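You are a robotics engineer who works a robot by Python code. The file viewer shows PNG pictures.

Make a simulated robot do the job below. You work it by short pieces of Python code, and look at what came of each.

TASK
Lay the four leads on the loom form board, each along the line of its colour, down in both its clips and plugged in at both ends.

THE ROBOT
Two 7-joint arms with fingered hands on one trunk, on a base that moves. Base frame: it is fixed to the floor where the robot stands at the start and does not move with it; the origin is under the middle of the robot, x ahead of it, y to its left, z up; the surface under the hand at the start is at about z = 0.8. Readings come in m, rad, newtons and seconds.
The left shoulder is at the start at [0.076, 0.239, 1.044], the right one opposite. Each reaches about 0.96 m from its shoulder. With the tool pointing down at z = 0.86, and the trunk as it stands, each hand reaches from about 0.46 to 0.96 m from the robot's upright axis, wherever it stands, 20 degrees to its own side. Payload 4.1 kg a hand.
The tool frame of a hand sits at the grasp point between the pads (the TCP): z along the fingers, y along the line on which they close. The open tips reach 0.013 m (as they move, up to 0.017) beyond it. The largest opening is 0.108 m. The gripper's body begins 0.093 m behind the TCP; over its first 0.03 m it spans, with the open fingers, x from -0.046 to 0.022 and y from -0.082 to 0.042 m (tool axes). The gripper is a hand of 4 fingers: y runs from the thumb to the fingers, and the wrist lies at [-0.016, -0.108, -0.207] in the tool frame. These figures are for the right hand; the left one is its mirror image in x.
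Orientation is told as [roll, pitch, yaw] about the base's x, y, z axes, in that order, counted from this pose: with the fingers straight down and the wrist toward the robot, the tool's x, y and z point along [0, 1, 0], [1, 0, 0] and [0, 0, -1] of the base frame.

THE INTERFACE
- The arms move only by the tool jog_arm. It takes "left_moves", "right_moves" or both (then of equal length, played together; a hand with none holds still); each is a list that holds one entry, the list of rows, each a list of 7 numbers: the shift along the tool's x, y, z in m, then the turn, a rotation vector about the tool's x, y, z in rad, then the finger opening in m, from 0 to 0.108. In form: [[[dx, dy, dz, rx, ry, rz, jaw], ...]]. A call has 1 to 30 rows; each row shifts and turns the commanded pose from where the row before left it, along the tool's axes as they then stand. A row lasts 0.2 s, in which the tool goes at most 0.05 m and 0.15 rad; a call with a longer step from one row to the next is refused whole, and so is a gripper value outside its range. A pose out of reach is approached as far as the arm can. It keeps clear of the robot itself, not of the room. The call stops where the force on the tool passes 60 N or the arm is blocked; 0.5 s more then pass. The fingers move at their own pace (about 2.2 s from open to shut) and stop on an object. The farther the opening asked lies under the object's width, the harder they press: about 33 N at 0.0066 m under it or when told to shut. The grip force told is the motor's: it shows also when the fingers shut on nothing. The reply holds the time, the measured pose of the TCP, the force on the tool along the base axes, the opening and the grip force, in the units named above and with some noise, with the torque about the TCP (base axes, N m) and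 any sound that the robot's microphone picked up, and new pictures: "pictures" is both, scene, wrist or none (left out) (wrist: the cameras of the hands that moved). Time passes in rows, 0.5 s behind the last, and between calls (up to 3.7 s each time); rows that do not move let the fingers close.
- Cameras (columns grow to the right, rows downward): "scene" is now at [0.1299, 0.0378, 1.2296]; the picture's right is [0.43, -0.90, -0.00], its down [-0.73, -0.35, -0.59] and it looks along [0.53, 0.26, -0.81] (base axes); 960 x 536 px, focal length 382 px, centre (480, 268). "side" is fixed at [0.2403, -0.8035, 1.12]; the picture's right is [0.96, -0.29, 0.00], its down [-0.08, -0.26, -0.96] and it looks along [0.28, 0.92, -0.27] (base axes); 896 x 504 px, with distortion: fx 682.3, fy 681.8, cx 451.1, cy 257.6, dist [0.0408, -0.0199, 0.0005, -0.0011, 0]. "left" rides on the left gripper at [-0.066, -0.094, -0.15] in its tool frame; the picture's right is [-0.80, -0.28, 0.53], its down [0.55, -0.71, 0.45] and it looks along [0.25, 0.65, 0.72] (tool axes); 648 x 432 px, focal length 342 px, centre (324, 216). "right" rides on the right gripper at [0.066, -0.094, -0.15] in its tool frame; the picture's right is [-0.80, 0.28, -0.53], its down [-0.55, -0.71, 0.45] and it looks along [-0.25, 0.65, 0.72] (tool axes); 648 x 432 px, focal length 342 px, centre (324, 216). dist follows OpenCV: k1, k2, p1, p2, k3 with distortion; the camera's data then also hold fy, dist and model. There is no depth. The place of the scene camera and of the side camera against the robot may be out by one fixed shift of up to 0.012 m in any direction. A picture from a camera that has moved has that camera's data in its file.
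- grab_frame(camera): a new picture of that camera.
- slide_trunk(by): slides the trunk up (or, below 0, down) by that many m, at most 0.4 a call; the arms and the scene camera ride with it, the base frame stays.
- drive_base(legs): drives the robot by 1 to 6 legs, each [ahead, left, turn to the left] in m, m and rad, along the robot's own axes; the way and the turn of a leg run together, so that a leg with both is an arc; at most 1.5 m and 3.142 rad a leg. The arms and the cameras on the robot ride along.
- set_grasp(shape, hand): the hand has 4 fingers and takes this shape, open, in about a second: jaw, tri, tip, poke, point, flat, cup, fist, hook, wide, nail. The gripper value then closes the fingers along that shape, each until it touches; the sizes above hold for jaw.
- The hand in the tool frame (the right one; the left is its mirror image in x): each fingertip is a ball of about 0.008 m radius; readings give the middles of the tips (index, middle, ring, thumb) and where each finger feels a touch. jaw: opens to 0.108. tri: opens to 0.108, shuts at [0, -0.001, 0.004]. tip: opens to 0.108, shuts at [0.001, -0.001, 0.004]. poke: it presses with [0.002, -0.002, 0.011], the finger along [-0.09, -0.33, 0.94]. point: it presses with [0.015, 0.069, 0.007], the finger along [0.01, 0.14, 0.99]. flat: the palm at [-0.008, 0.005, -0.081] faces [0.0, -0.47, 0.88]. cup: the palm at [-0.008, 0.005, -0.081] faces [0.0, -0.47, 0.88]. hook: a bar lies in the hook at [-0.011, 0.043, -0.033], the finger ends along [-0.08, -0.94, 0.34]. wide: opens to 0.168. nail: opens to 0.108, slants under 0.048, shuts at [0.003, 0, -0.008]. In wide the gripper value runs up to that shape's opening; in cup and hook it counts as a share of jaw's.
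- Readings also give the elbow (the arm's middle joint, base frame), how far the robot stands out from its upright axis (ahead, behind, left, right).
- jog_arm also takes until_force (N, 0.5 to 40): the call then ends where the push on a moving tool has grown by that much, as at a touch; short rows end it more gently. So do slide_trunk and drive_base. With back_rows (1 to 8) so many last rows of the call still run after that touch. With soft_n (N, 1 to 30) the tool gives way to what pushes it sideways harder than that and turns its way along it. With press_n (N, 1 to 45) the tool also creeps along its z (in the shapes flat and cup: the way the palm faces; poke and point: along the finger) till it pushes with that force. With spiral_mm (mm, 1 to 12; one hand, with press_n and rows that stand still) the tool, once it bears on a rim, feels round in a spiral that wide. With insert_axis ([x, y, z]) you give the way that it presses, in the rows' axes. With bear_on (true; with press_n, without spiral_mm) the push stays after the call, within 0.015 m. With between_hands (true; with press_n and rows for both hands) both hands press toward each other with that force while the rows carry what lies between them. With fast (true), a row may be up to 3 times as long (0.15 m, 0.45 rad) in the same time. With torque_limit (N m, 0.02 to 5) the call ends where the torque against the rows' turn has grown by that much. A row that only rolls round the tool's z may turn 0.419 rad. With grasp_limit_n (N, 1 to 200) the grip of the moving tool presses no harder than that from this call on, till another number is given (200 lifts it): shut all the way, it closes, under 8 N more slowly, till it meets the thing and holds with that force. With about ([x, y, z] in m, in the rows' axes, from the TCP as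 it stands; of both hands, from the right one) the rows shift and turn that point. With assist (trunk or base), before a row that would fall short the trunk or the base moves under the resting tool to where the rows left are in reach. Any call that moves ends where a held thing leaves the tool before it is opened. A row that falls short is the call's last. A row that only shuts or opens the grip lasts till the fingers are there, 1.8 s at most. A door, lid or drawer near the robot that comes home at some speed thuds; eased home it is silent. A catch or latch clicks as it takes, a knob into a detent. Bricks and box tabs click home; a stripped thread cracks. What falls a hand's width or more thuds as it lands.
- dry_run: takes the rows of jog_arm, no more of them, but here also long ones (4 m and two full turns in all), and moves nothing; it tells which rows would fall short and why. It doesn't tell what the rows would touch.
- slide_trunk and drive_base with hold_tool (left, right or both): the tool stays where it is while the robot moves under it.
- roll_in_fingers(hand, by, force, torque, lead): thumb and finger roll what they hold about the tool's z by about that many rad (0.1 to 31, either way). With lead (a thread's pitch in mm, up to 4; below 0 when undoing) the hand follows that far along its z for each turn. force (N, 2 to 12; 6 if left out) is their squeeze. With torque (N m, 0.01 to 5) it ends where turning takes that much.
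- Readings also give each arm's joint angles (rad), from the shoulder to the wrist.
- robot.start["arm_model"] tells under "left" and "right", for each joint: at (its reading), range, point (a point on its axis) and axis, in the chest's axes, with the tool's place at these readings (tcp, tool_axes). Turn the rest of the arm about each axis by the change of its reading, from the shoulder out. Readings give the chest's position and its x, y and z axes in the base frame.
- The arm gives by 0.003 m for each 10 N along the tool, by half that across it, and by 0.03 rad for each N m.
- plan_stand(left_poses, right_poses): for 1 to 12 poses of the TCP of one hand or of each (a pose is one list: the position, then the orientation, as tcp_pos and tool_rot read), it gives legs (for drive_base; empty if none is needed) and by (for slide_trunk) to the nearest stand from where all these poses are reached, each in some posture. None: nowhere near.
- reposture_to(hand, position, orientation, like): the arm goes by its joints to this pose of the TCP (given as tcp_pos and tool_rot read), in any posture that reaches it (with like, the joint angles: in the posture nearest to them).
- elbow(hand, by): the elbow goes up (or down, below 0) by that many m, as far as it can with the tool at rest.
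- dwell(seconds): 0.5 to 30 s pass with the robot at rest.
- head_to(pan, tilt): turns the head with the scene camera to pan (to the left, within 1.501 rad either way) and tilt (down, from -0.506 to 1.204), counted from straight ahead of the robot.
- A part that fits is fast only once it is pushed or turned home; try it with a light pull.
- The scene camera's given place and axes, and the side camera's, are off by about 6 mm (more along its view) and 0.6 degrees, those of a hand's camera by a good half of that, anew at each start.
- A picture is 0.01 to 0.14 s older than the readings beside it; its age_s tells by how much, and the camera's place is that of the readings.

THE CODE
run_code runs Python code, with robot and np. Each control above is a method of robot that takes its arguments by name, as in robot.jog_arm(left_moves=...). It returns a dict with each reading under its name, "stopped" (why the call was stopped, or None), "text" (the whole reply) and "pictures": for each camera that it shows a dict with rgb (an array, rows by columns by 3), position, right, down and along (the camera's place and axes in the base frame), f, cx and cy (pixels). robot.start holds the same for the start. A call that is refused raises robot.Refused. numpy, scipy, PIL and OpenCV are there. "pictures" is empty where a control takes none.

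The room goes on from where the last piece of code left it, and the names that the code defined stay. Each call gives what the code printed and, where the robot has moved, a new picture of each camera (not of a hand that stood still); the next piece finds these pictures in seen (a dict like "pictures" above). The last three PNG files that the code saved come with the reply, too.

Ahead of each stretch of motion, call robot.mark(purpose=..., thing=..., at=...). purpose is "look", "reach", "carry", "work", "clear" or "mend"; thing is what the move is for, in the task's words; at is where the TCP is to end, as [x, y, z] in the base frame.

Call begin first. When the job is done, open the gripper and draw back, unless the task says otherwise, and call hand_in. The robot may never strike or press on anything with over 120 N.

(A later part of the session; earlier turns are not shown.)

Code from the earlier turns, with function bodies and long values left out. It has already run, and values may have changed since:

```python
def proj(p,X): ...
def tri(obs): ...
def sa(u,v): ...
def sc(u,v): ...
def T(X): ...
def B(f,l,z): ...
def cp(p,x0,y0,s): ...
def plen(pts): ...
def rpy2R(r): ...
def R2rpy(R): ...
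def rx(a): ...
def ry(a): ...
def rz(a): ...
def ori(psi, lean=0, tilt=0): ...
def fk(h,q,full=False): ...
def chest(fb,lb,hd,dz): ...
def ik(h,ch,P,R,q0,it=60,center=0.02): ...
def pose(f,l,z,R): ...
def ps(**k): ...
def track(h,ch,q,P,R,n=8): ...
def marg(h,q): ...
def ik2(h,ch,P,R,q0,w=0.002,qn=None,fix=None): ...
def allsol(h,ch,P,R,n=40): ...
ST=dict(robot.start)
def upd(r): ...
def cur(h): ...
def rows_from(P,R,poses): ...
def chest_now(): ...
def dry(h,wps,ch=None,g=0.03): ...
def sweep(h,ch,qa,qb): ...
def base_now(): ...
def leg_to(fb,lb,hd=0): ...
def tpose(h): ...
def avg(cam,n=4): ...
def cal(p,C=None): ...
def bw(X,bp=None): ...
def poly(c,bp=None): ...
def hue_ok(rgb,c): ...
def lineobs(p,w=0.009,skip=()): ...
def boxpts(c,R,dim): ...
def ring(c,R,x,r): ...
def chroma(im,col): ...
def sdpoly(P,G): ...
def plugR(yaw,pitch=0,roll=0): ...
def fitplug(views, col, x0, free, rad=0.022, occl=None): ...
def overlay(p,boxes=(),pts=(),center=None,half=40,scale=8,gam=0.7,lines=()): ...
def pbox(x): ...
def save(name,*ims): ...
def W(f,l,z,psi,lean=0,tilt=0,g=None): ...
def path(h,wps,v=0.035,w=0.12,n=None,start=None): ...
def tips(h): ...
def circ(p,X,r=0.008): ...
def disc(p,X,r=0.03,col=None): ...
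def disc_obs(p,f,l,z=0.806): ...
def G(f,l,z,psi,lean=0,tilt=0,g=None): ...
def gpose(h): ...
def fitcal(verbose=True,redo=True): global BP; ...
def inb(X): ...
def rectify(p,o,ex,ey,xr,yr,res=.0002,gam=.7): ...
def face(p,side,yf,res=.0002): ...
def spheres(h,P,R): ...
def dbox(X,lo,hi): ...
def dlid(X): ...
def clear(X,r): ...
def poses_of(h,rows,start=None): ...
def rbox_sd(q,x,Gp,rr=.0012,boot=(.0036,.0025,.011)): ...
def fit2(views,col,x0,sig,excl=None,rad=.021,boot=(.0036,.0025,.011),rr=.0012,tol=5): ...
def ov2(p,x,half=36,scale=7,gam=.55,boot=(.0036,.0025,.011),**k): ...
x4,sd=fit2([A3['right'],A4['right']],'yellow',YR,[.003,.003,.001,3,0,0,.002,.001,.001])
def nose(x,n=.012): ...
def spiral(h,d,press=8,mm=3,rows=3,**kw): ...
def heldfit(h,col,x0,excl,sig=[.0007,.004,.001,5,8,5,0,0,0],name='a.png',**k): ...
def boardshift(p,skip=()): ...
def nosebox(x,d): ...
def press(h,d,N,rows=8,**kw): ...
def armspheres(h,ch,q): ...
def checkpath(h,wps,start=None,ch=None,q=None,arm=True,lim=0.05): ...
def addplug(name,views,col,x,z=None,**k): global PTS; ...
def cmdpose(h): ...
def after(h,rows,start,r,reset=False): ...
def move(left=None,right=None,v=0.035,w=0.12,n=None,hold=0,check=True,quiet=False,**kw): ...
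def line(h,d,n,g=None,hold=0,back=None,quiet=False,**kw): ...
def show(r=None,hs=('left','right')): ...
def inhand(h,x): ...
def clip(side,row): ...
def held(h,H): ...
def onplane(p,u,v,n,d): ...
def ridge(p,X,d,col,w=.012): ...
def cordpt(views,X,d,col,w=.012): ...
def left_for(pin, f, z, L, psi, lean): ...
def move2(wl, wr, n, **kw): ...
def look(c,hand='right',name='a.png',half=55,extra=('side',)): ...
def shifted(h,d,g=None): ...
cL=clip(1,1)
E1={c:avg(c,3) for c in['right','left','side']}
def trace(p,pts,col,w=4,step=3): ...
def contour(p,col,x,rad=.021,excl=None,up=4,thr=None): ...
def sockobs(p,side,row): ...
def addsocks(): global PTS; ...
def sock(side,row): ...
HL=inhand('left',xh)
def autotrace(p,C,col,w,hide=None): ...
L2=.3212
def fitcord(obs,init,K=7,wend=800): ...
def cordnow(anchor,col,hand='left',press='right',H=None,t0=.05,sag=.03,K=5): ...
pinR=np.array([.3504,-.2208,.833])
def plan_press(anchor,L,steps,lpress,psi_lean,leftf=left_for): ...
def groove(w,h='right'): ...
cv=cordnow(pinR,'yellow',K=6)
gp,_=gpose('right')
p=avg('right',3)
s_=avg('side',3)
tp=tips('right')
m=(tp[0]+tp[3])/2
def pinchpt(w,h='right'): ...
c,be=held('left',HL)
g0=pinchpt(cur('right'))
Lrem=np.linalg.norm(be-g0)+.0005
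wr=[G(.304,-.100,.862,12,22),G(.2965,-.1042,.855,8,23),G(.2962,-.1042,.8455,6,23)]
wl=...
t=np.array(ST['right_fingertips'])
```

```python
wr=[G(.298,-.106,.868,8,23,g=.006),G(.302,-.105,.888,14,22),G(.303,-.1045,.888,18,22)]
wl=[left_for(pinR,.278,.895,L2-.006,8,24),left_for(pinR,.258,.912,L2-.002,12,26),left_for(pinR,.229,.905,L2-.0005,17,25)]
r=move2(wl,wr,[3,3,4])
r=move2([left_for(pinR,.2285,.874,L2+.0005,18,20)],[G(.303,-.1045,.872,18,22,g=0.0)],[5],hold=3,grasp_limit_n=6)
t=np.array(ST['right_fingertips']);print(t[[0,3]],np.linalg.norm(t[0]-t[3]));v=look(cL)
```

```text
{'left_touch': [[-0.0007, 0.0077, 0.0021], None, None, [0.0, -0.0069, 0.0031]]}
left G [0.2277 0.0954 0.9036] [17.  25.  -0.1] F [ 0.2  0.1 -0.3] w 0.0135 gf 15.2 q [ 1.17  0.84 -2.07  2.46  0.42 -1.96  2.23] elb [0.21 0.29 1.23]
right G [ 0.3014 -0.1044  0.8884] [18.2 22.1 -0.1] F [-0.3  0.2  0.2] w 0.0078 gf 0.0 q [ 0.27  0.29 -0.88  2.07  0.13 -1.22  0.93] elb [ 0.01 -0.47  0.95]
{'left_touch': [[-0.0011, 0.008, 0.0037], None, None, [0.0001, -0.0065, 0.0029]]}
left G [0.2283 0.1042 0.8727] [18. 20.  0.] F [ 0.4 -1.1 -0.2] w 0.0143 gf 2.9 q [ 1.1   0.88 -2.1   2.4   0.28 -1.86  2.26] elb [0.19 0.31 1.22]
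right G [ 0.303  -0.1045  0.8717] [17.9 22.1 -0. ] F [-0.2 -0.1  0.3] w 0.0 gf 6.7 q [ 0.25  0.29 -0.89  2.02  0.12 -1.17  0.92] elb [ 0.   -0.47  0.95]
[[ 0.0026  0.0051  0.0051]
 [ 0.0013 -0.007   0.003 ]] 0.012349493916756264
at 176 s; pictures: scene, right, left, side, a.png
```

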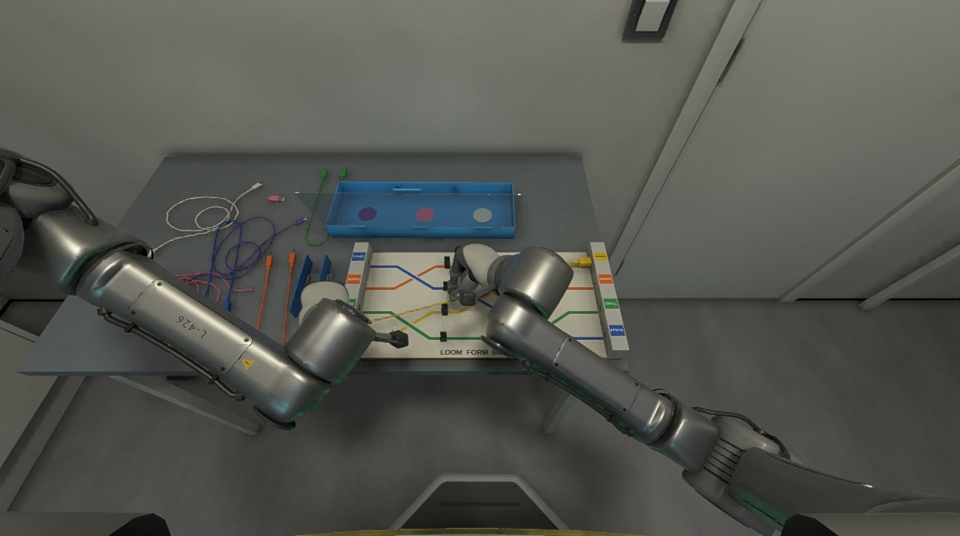

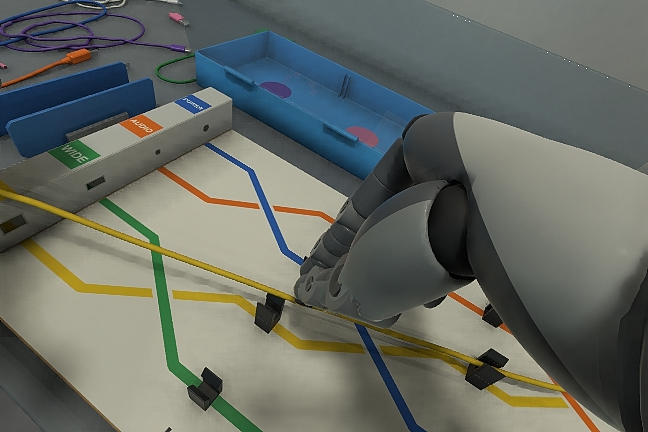

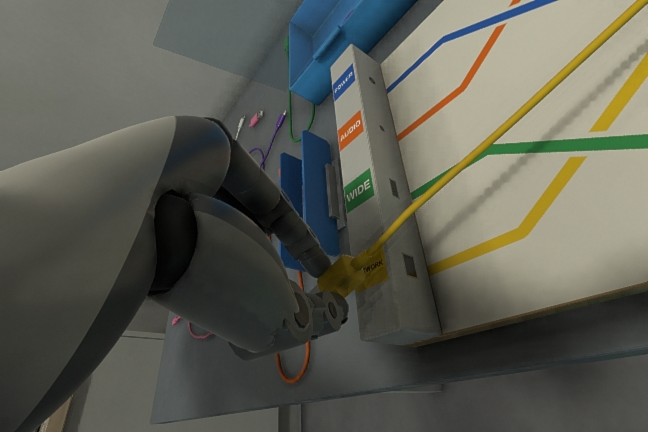

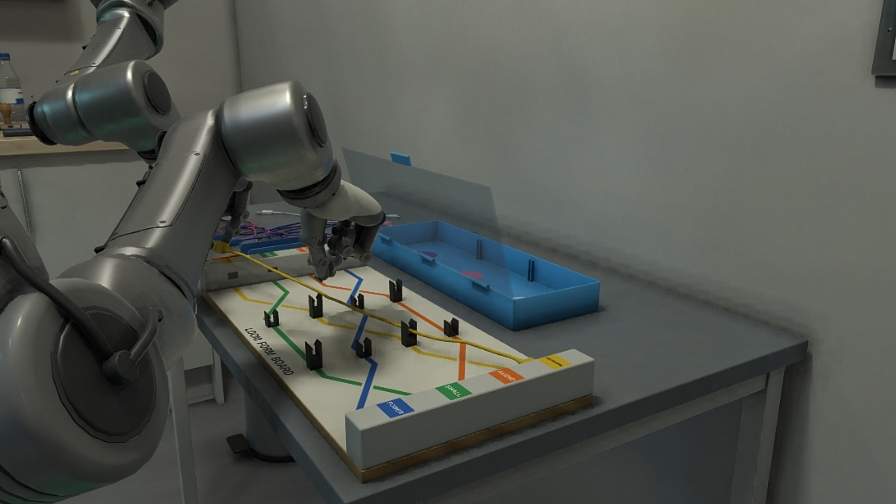

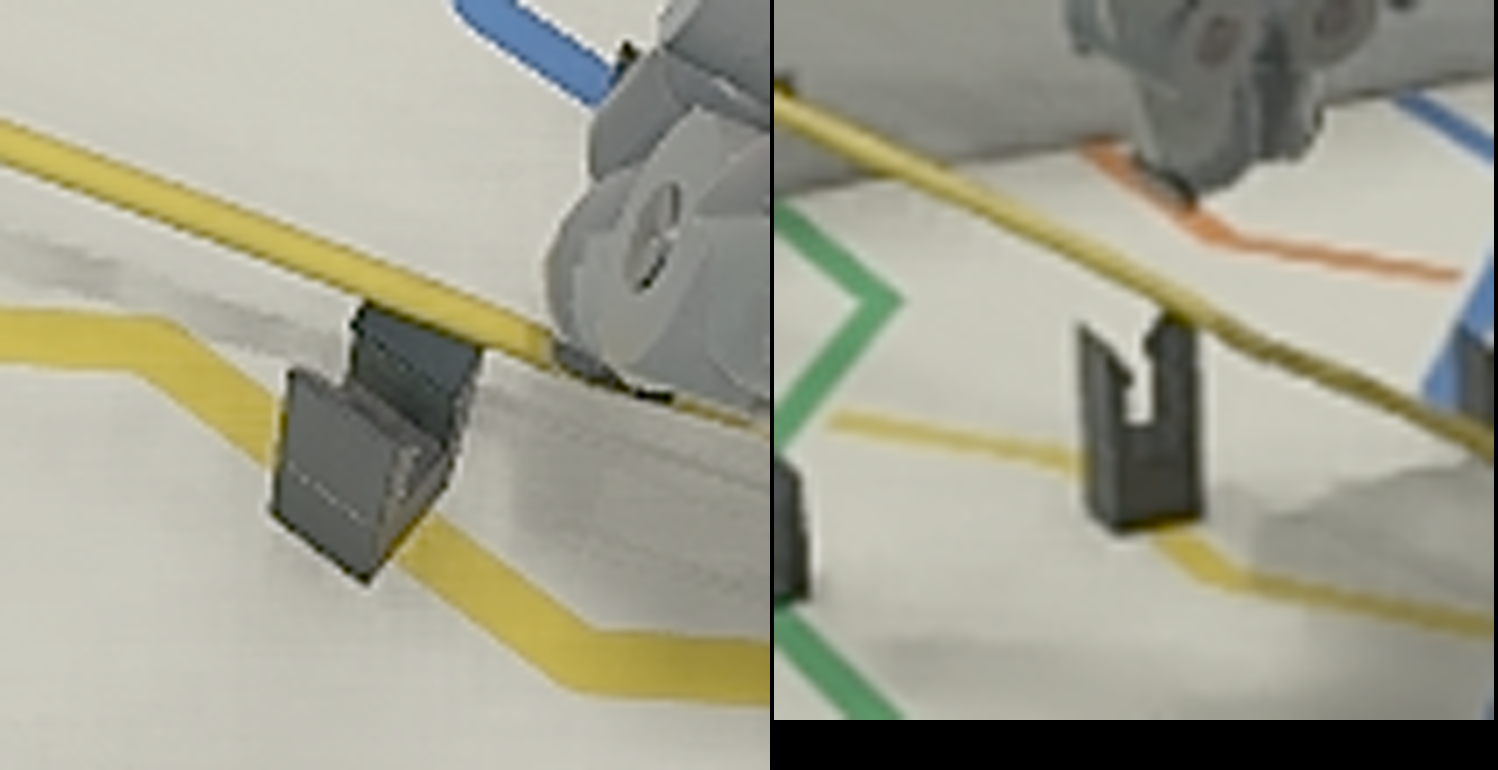

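```python
r=line('left',(0,0,0),1,hold=1,grasp_limit_n=200)
v=[avg('right',3),avg('side',3)]
for l in(-.06,-.075,-.0845,-.095): print(cordpt(v,[.2975-.4*(l+.0845),l,.847+.1*(l+.0845)],[-.38,.92,.1],'yellow',.007))
c,be=held('left',HL);print(be,pinR+(be-pinR)*(-.0845-pinR[1])/(be[1]-pinR[1]))
```

```text
{'left_touch': [[-0.0002, 0.0087, 0.0043], None, None, [-0.0006, -0.0067, 0.0028]]}
left G [0.2283 0.1042 0.8728] [18. 20.  0.] F [ 0.1 -0.6 -0.4] w 0.0129 gf 15.0 q [ 1.1   0.88 -2.1   2.4   0.28 -1.86  2.26] elb [0.19 0.31 1.22]
[ 0.2899 -0.0589  0.8476]
[ 0.2957 -0.0739  0.8451]
[ 0.2991 -0.0834  0.8435]
[ 0.3036 -0.0936  0.8402]
[0.2343 0.0776 0.8691] [ 0.2974 -0.0845  0.8495]
at 182 s; pictures: scene, side
```

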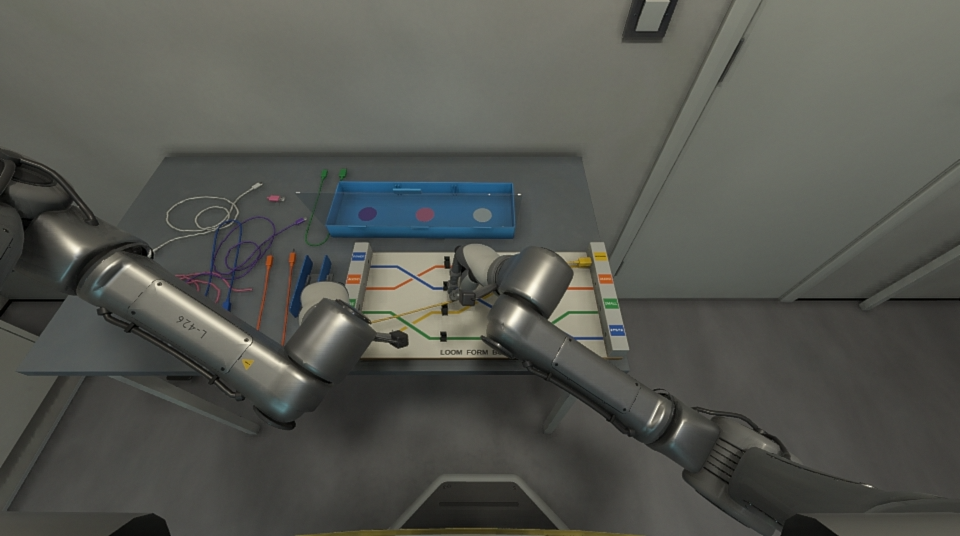

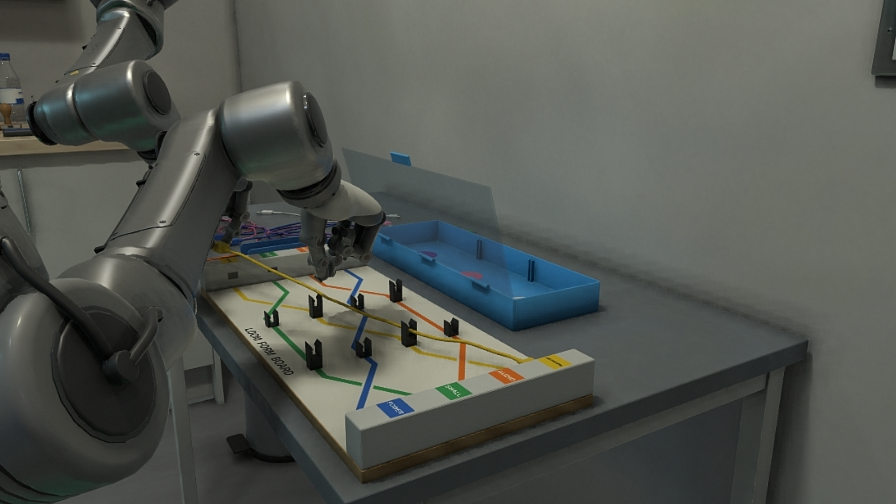

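```python
r=move(left=[left_for(pinR,.226,.884,L2+.001,18,20),left_for(pinR,.2165,.882,L2+.001,18,20),left_for(pinR,.2165,.8645,L2+.001,18,19)],v=.007,hold=1)
v=look(cL)
for l in(-.06,-.075,-.095,-.105): print(cordpt(v,[.295-.4*(l+.0845),l,.841+.1*(l+.0845)],[-.38,.92,.1],'yellow',.007))
```

```text
{'left_touch': [[-0.0021, 0.0088, 0.0042], None, None, [-0.0013, -0.0073, 0.0033]]}
left G [0.2169 0.1007 0.865 ] [18.1 18.9 -0. ] F [ 0.1 -0.4  0.3] w 0.0122 gf 15.0 q [ 1.07  0.87 -2.12  2.39  0.24 -1.86  2.29] elb [0.19 0.31 1.21]
[ 0.2797 -0.0625  0.8455]
[ 0.2879 -0.0764  0.8421]
[ 0.2971 -0.0957  0.838 ]
[ 0.3022 -0.1051  0.8359]
at 190 s; pictures: scene, left, side, a.png
```

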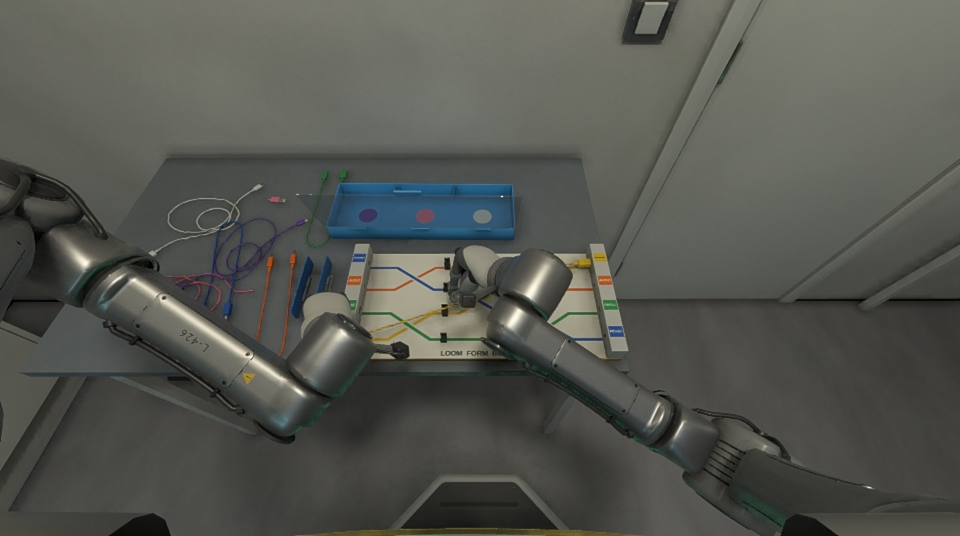

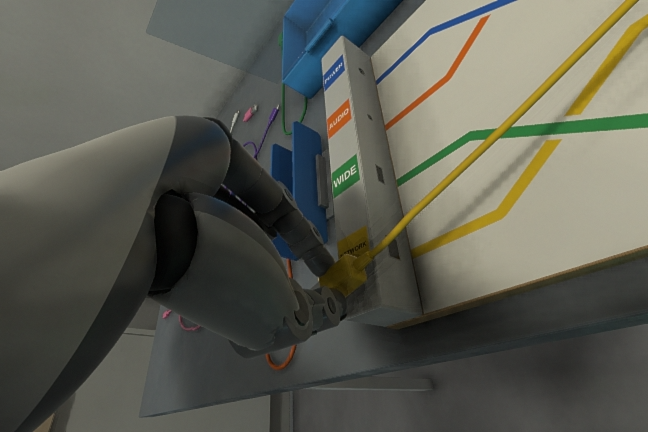

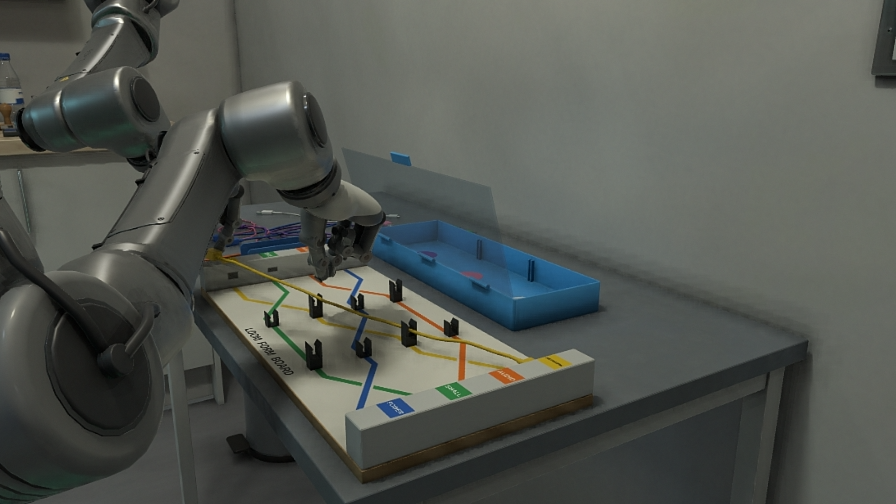

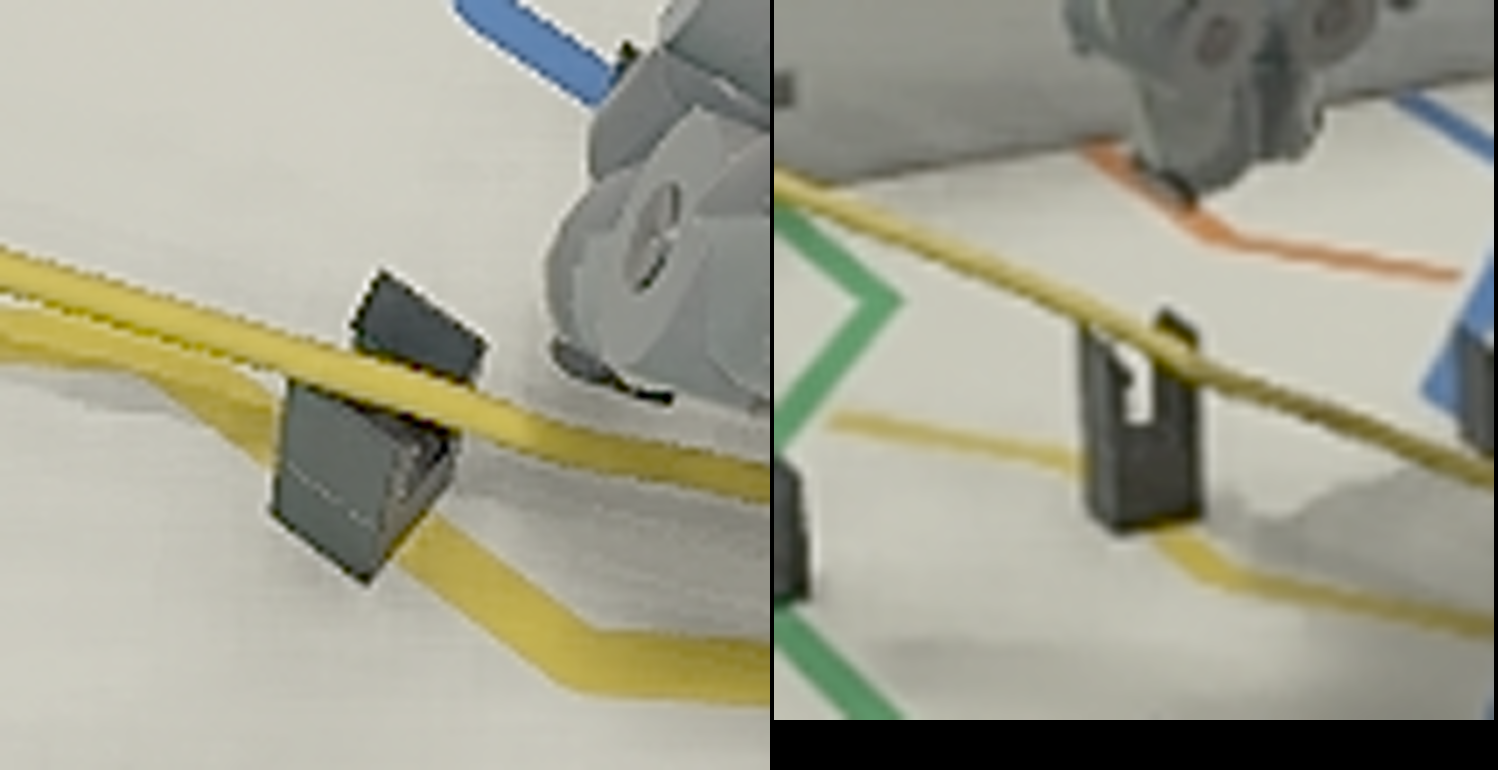

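```python
def groove(w,h='right'): return T(w[0]+w[1]@np.array([.002,-.001,.0105]))
wr=[G(.301,-.1045,.845,16,22),G(.3005,-.1045,.840,13,22),G(.2995,-.1045,.835,10,22)];wl=[]
for w,lp in zip(wr,[(.222,.866,17,19),(.240,.8645,14,19),(.258,.864,11,19)]):
    g=groove(w);wl.append(left_for(g,lp[0],lp[1],L2+.002-np.linalg.norm(g-pinR),lp[2],lp[3]))
r=move2(wl,wr,[4,3,3],hold=1);print(ST['right_fingertips'][0],ST['right_fingertips'][3]);v=look(cL)
```

```text
{'left_touch': [[-0.0005, 0.0076, 0.0041], None, None, [-0.0001, -0.0069, 0.0027]]}
left G [0.2586 0.1118 0.8642] [10.9 19.   0.1] F [ 0.6 -0.4 -0.2] w 0.0116 gf 15.1 q [ 1.15  0.93 -2.17  2.32  0.17 -1.67  2.17] elb [0.19 0.32 1.25]
right G [ 0.301  -0.1051  0.8359] [10.2 22.   0. ] F [-0.1 -0.9  0.6] w 0.0 gf 6.0 q [ 0.16  0.22 -0.89  1.93 -0.06 -1.11  1.  ] elb [-0.04 -0.45  0.94]
[0.0018, 0.0044, 0.0037] [0.0009, -0.0064, 0.0034]
at 196 s; pictures: scene, right, left, side, a.png
```

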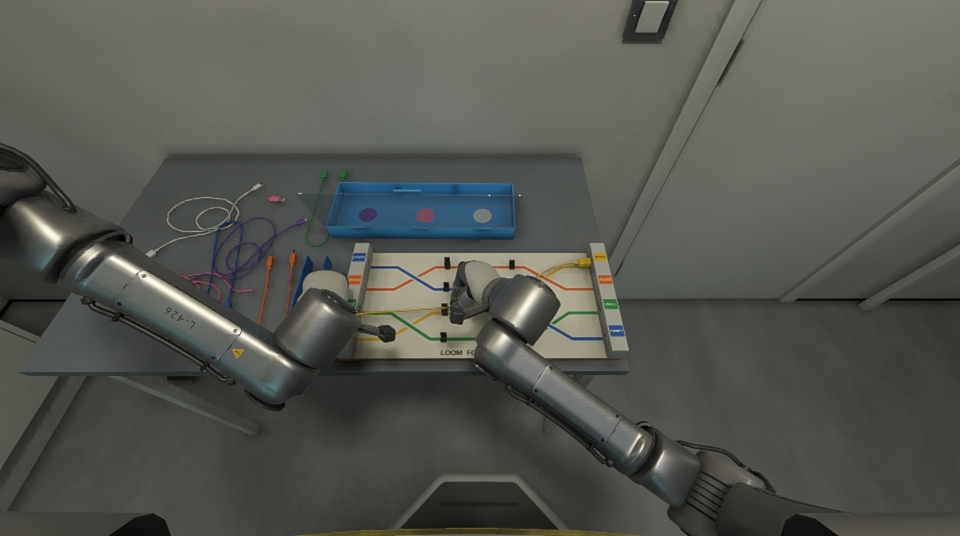

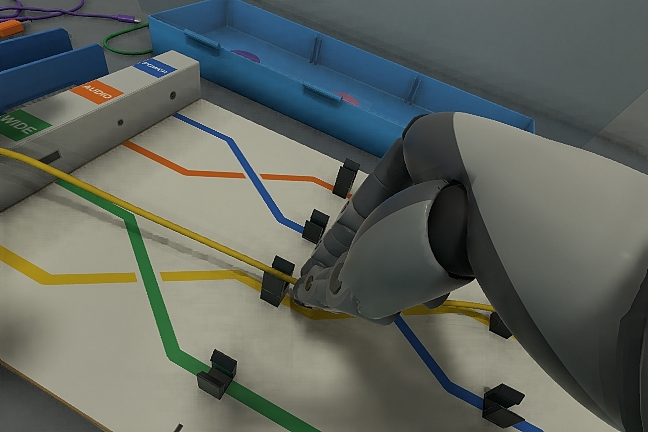

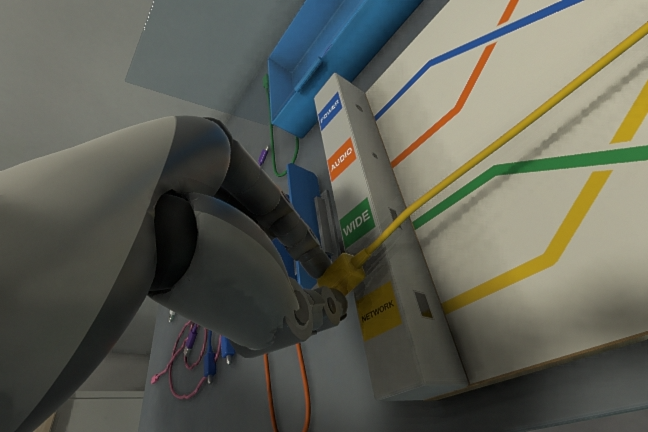

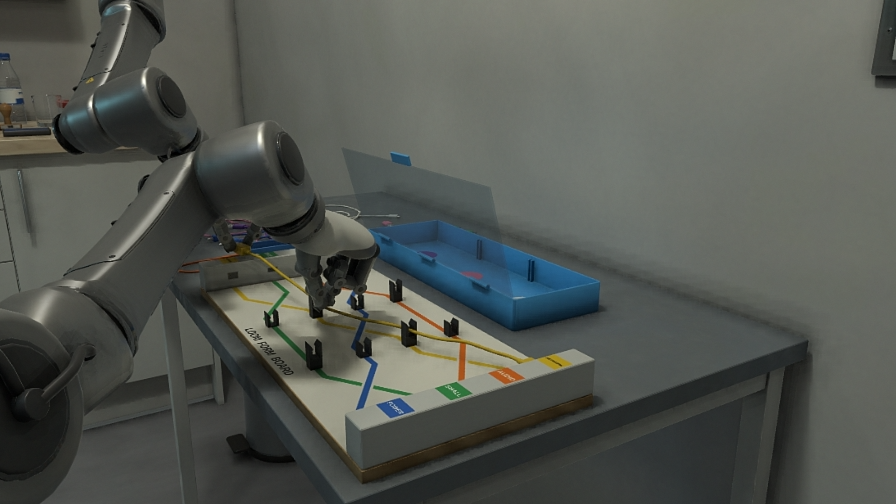

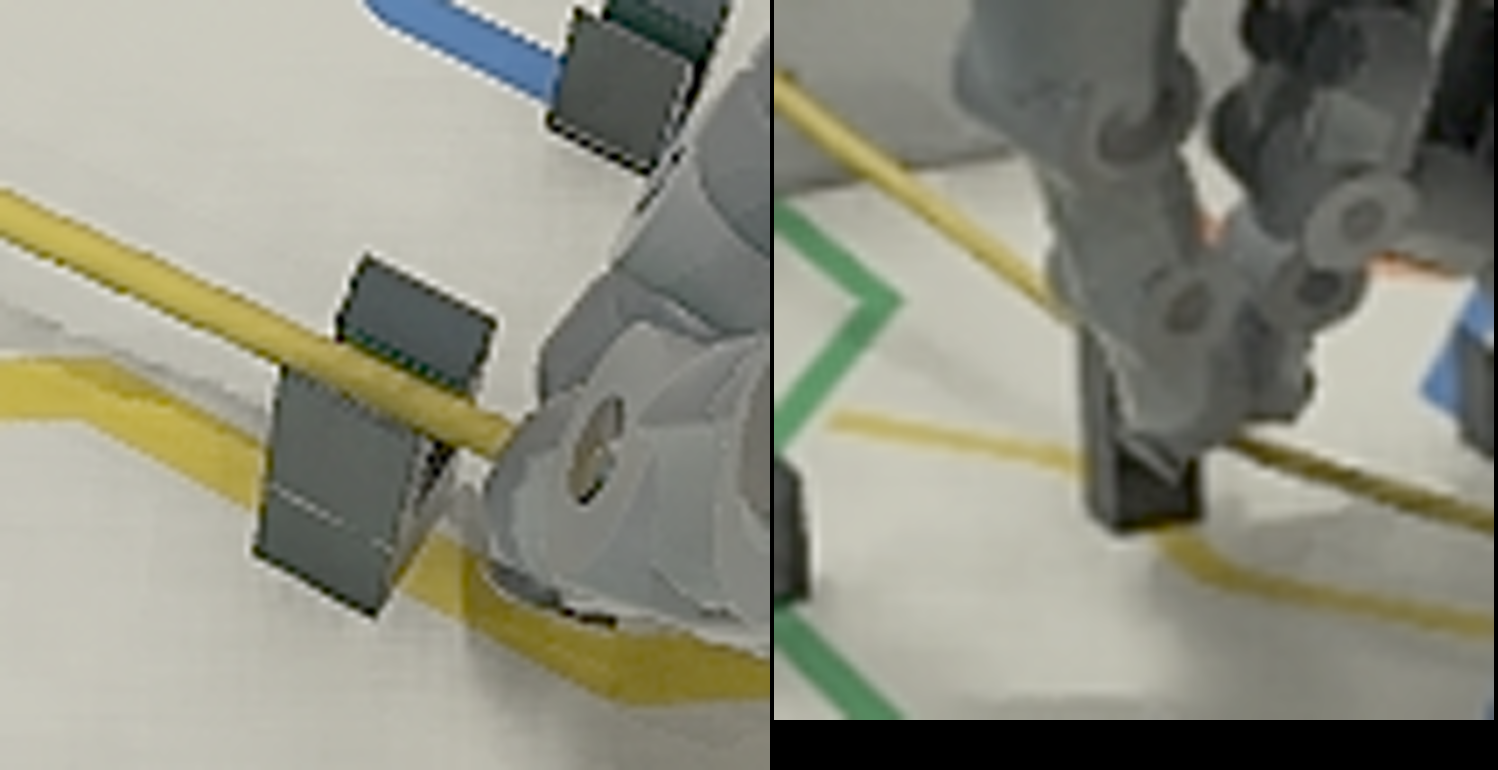

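```python
wr=[G(.298,-.1038,.830,8,22),G(.297,-.1035,.8245,6,22)];wl=[]
for w,lp in zip(wr,[(.275,.8635,8,19),(.282,.863,7,19)]):
    g=groove(w);wl.append(left_for(g,lp[0],lp[1],L2+.0035-np.linalg.norm(g-pinR),lp[2],lp[3]))
r=move2(wl,wr,[3,4],hold=2);print(ST['right_fingertips'][0],ST['right_fingertips'][3]);v=look(cL)
```

```text
{'left_touch': [[-0.0018, 0.0085, 0.0041], None, None, [-0.0005, -0.0067, 0.0029]]}
left G [0.282  0.1148 0.8644] [ 7.  18.9  0.1] F [ 0.1 -1.7 -0. ] w 0.0127 gf 14.9 q [ 1.18  0.95 -2.17  2.28  0.14 -1.57  2.1 ] elb [0.19 0.32 1.26]
right G [ 0.2967 -0.1032  0.8262] [ 5.9 21.9  0.1] F [ 0.3 -0.7  4. ] w 0.0 gf 5.6 q [ 0.15  0.22 -0.93  1.9  -0.16 -1.11  1.12] elb [-0.04 -0.45  0.94]
[0.0018, 0.0044, 0.0037] [0.0008, -0.0071, 0.0026]
at 201 s; pictures: scene, right, left, side, a.png
```

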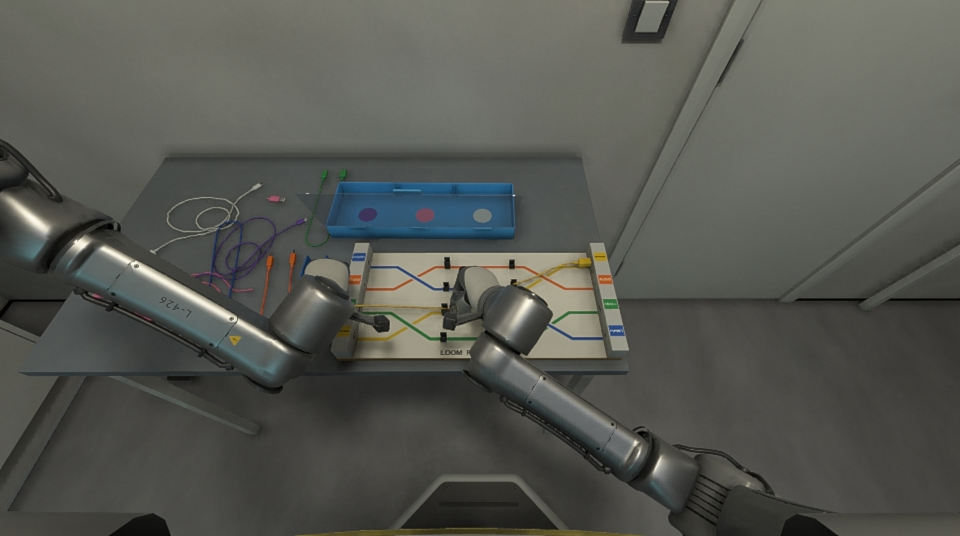

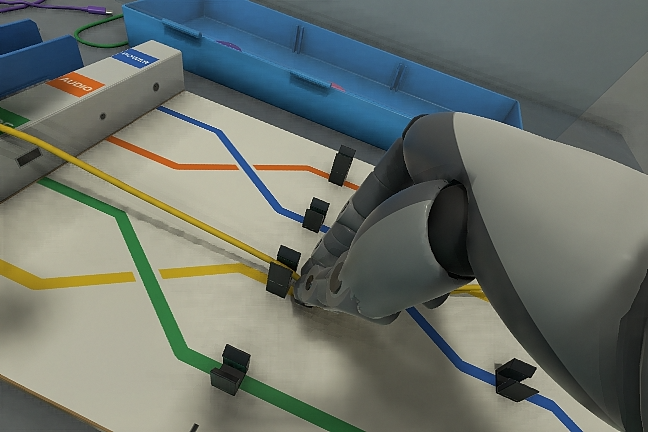

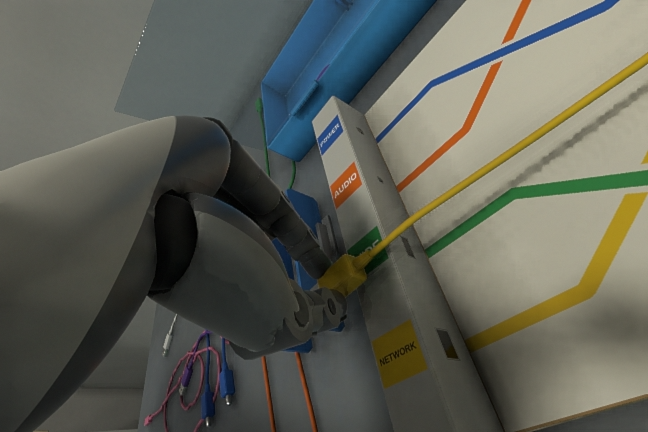

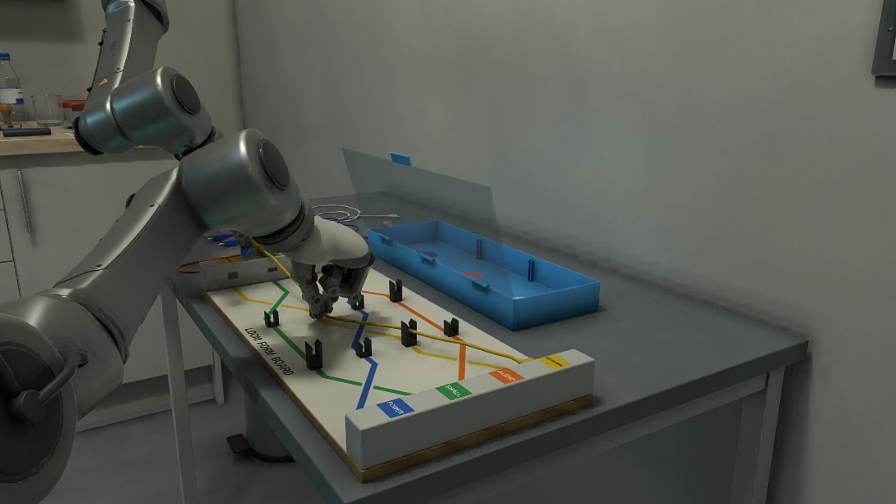

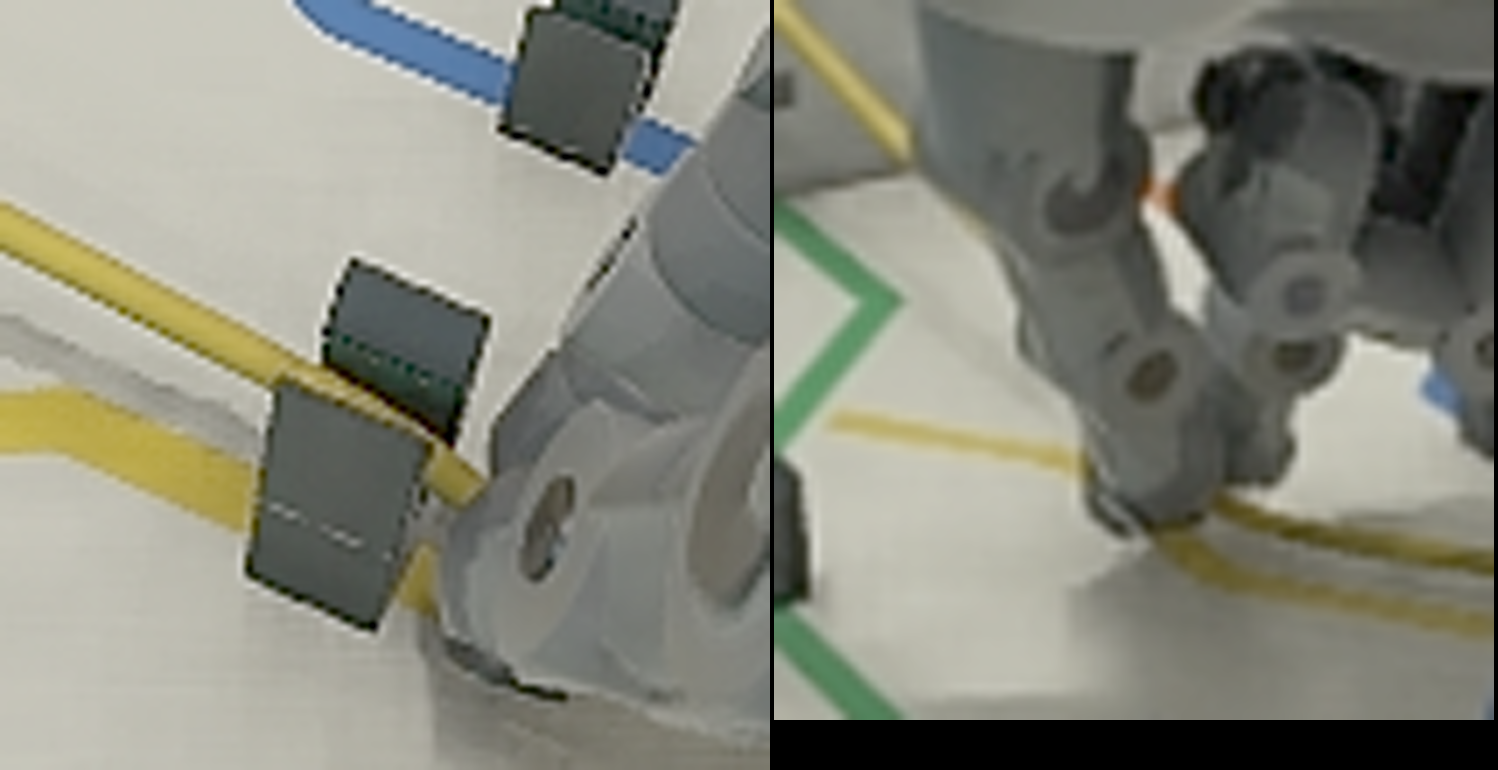

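```python
wr=[G(.2985,-.111,.8235,8,22),G(.301,-.119,.8235,10,22),G(.304,-.128,.85,12,22),G(.31,-.15,.875,15,22)]
sk=sock(1,0);print(sk)
def plug_to(h,H,c,yaw,pitch=0,roll=0,g=None):
    R=plugR(yaw,pitch,roll)@H[1].T;return (B(*c)-R@H[0],R,g)
wl=[shifted('left',(0,-.009,0)),shifted('left',(-.002,-.020,0)),G(.27,.065,.863,5,20),G(.252,.045,.856,2,20)]
r=move2(wl,wr,[3,3,3,3],hold=1)
F1={c:avg(c,3) for c in['right','left','side']}
gp,_=gpose('left');c,_=held('left',HL);x=np.array([*c,88,0,0,*x4[6:9]]);F1['left']['excl']=E1['left']['excl']
for tol in(6,3): x,sd=fit2([F1['left'],F1['right']],'yellow',x,[.002,.003,.002,6,10,10,0,0,0],tol=tol)
print(x[:6],sd[:6],x[:3]-gp);save('b.png',ov2(F1['left'],x),ov2(F1['right'],x),ov2(F1['side'],x,half=21,scale=12))
```

```text
[0.2396 0.0789 0.8301]
{'left_touch': [[-0.0006, 0.0083, 0.0038], None, None, [0.0003, -0.0067, 0.0036]]}
left G [0.2521 0.0451 0.8583] [ 2.3 20.1 -0.1] F [-0.3 -0.2  0. ] w 0.0126 gf 14.9 q [ 1.16  0.76 -2.17  2.31  0.18 -1.74  2.12] elb [0.22 0.27 1.22]
right G [ 0.3092 -0.1494  0.8765] [14.8 21.9 -0.1] F [ 0.3  0.1 -0.9] w 0.0 gf 6.6 q [ 0.25  0.4  -0.88  2.08  0.13 -1.15  1.  ] elb [-0.   -0.52  0.97]
[ 0.2535  0.0402  0.8486 90.3891  3.245   1.2404] [0.0003 0.0003 0.0004 1.1462 1.6259 2.0358] [ 0.0014 -0.0049 -0.0096]
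at 210 s; pictures: scene, right, left, side, b.png
```

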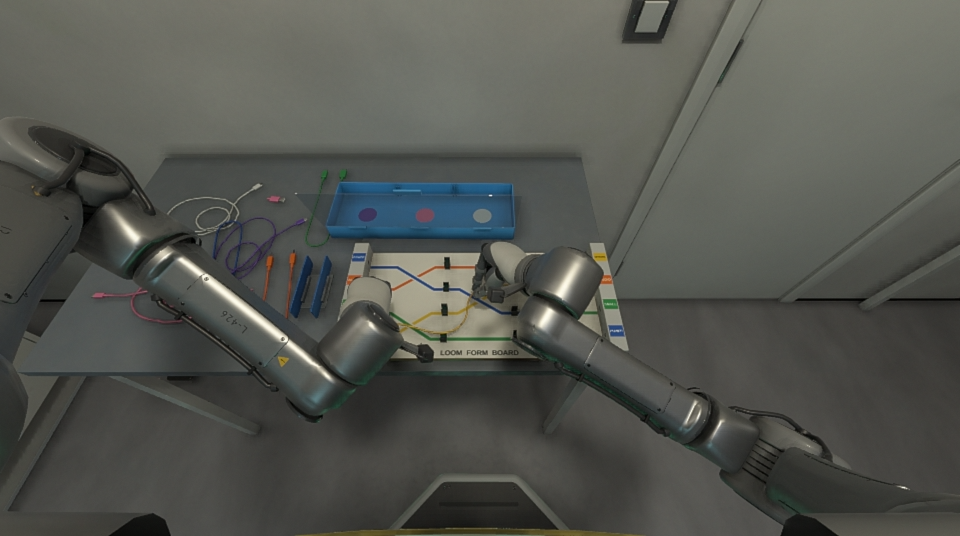

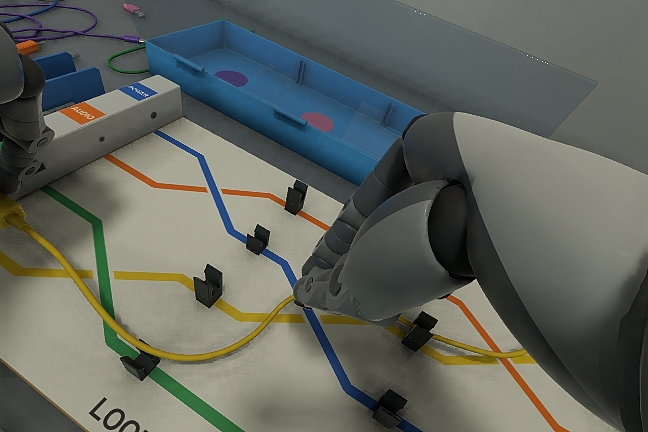

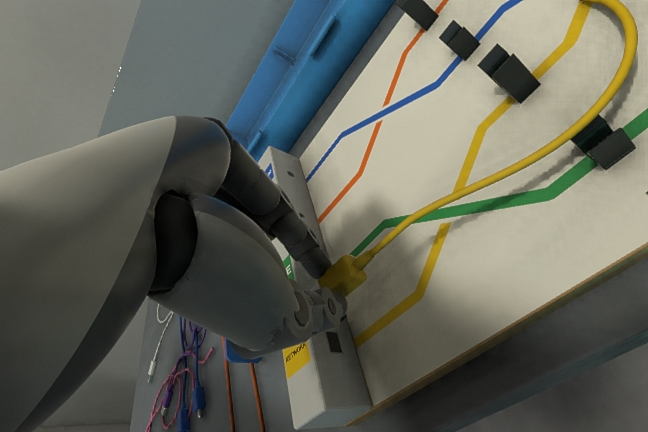

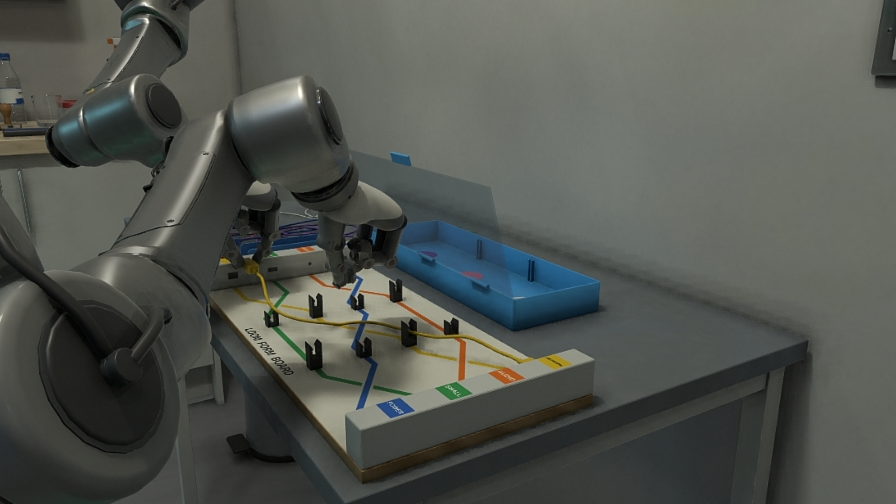

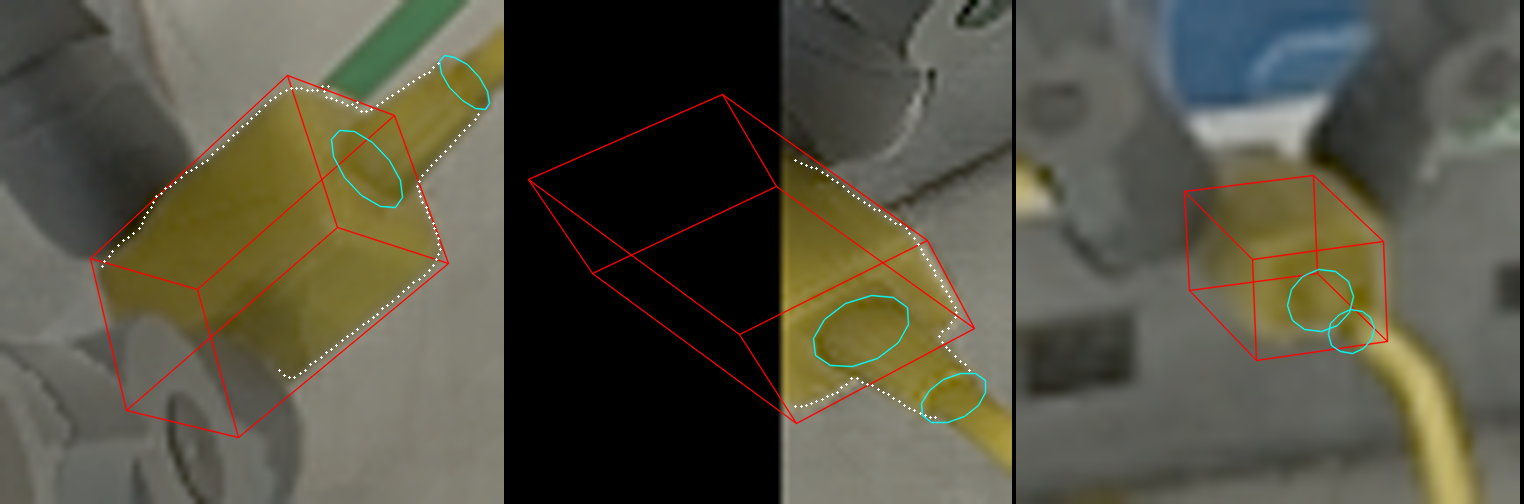

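```python
xh=x.copy();xh[2]+=.0015;HL=inhand('left',xh)
wl=[G(.25,.055,.885,5,21),left_for(pinR,.235,.908,L2-.008,13,24),left_for(pinR,.2225,.903,L2,18,24),left_for(pinR,.222,.880,L2+.0015,18,20)]
wr=[G(.305,-.14,.90,35,14,-1,g=.008),G(.30,-.115,.905,65,6,-3,g=.012),G(.297,-.095,.90,92,1,-4),G(.2952,-.0845,.888,108,0,-4)]
r=move2(wl,wr,[4,5,4,4],hold=2);print(ST['right_fingertips'][0],ST['right_fingertips'][3]);v=look(cL)
for l in(-.06,-.075,-.095,-.11): print(cordpt(v,[.295-.4*(l+.0845),l,.848+.1*(l+.0845)],[-.38,.92,.1],'yellow',.007))
```

```text
{'left_touch': [[-0.0018, 0.0071, 0.0039], None, None, [-0.0005, -0.0064, 0.0029]]}
left G [0.2208 0.1038 0.879 ] [17.8 20.2 -0.2] F [ 0.5 -0.7 -0.3] w 0.0125 gf 15.0 q [ 1.11  0.88 -2.12  2.42  0.28 -1.88  2.27] elb [0.19 0.31 1.22]
right G [ 0.2933 -0.0846  0.8884] [108.2   0.1  -4. ] F [ 0.2 -0.  -0. ] w 0.0098 gf 0.0 q [ 0.95  0.51 -1.24  1.85  1.35 -1.   -0.52] elb [ 0.21 -0.5   1.14]
[0.0002, 0.0133, 0.0053] [-0.0007, -0.0142, 0.0045]
[ 0.2827 -0.0611  0.8512]
[ 0.2875 -0.0766  0.8499]
[ 0.2981 -0.0951  0.8434]
[ 0.305  -0.1096  0.8411]
at 214 s; pictures: scene, right, left, side, a.png
```

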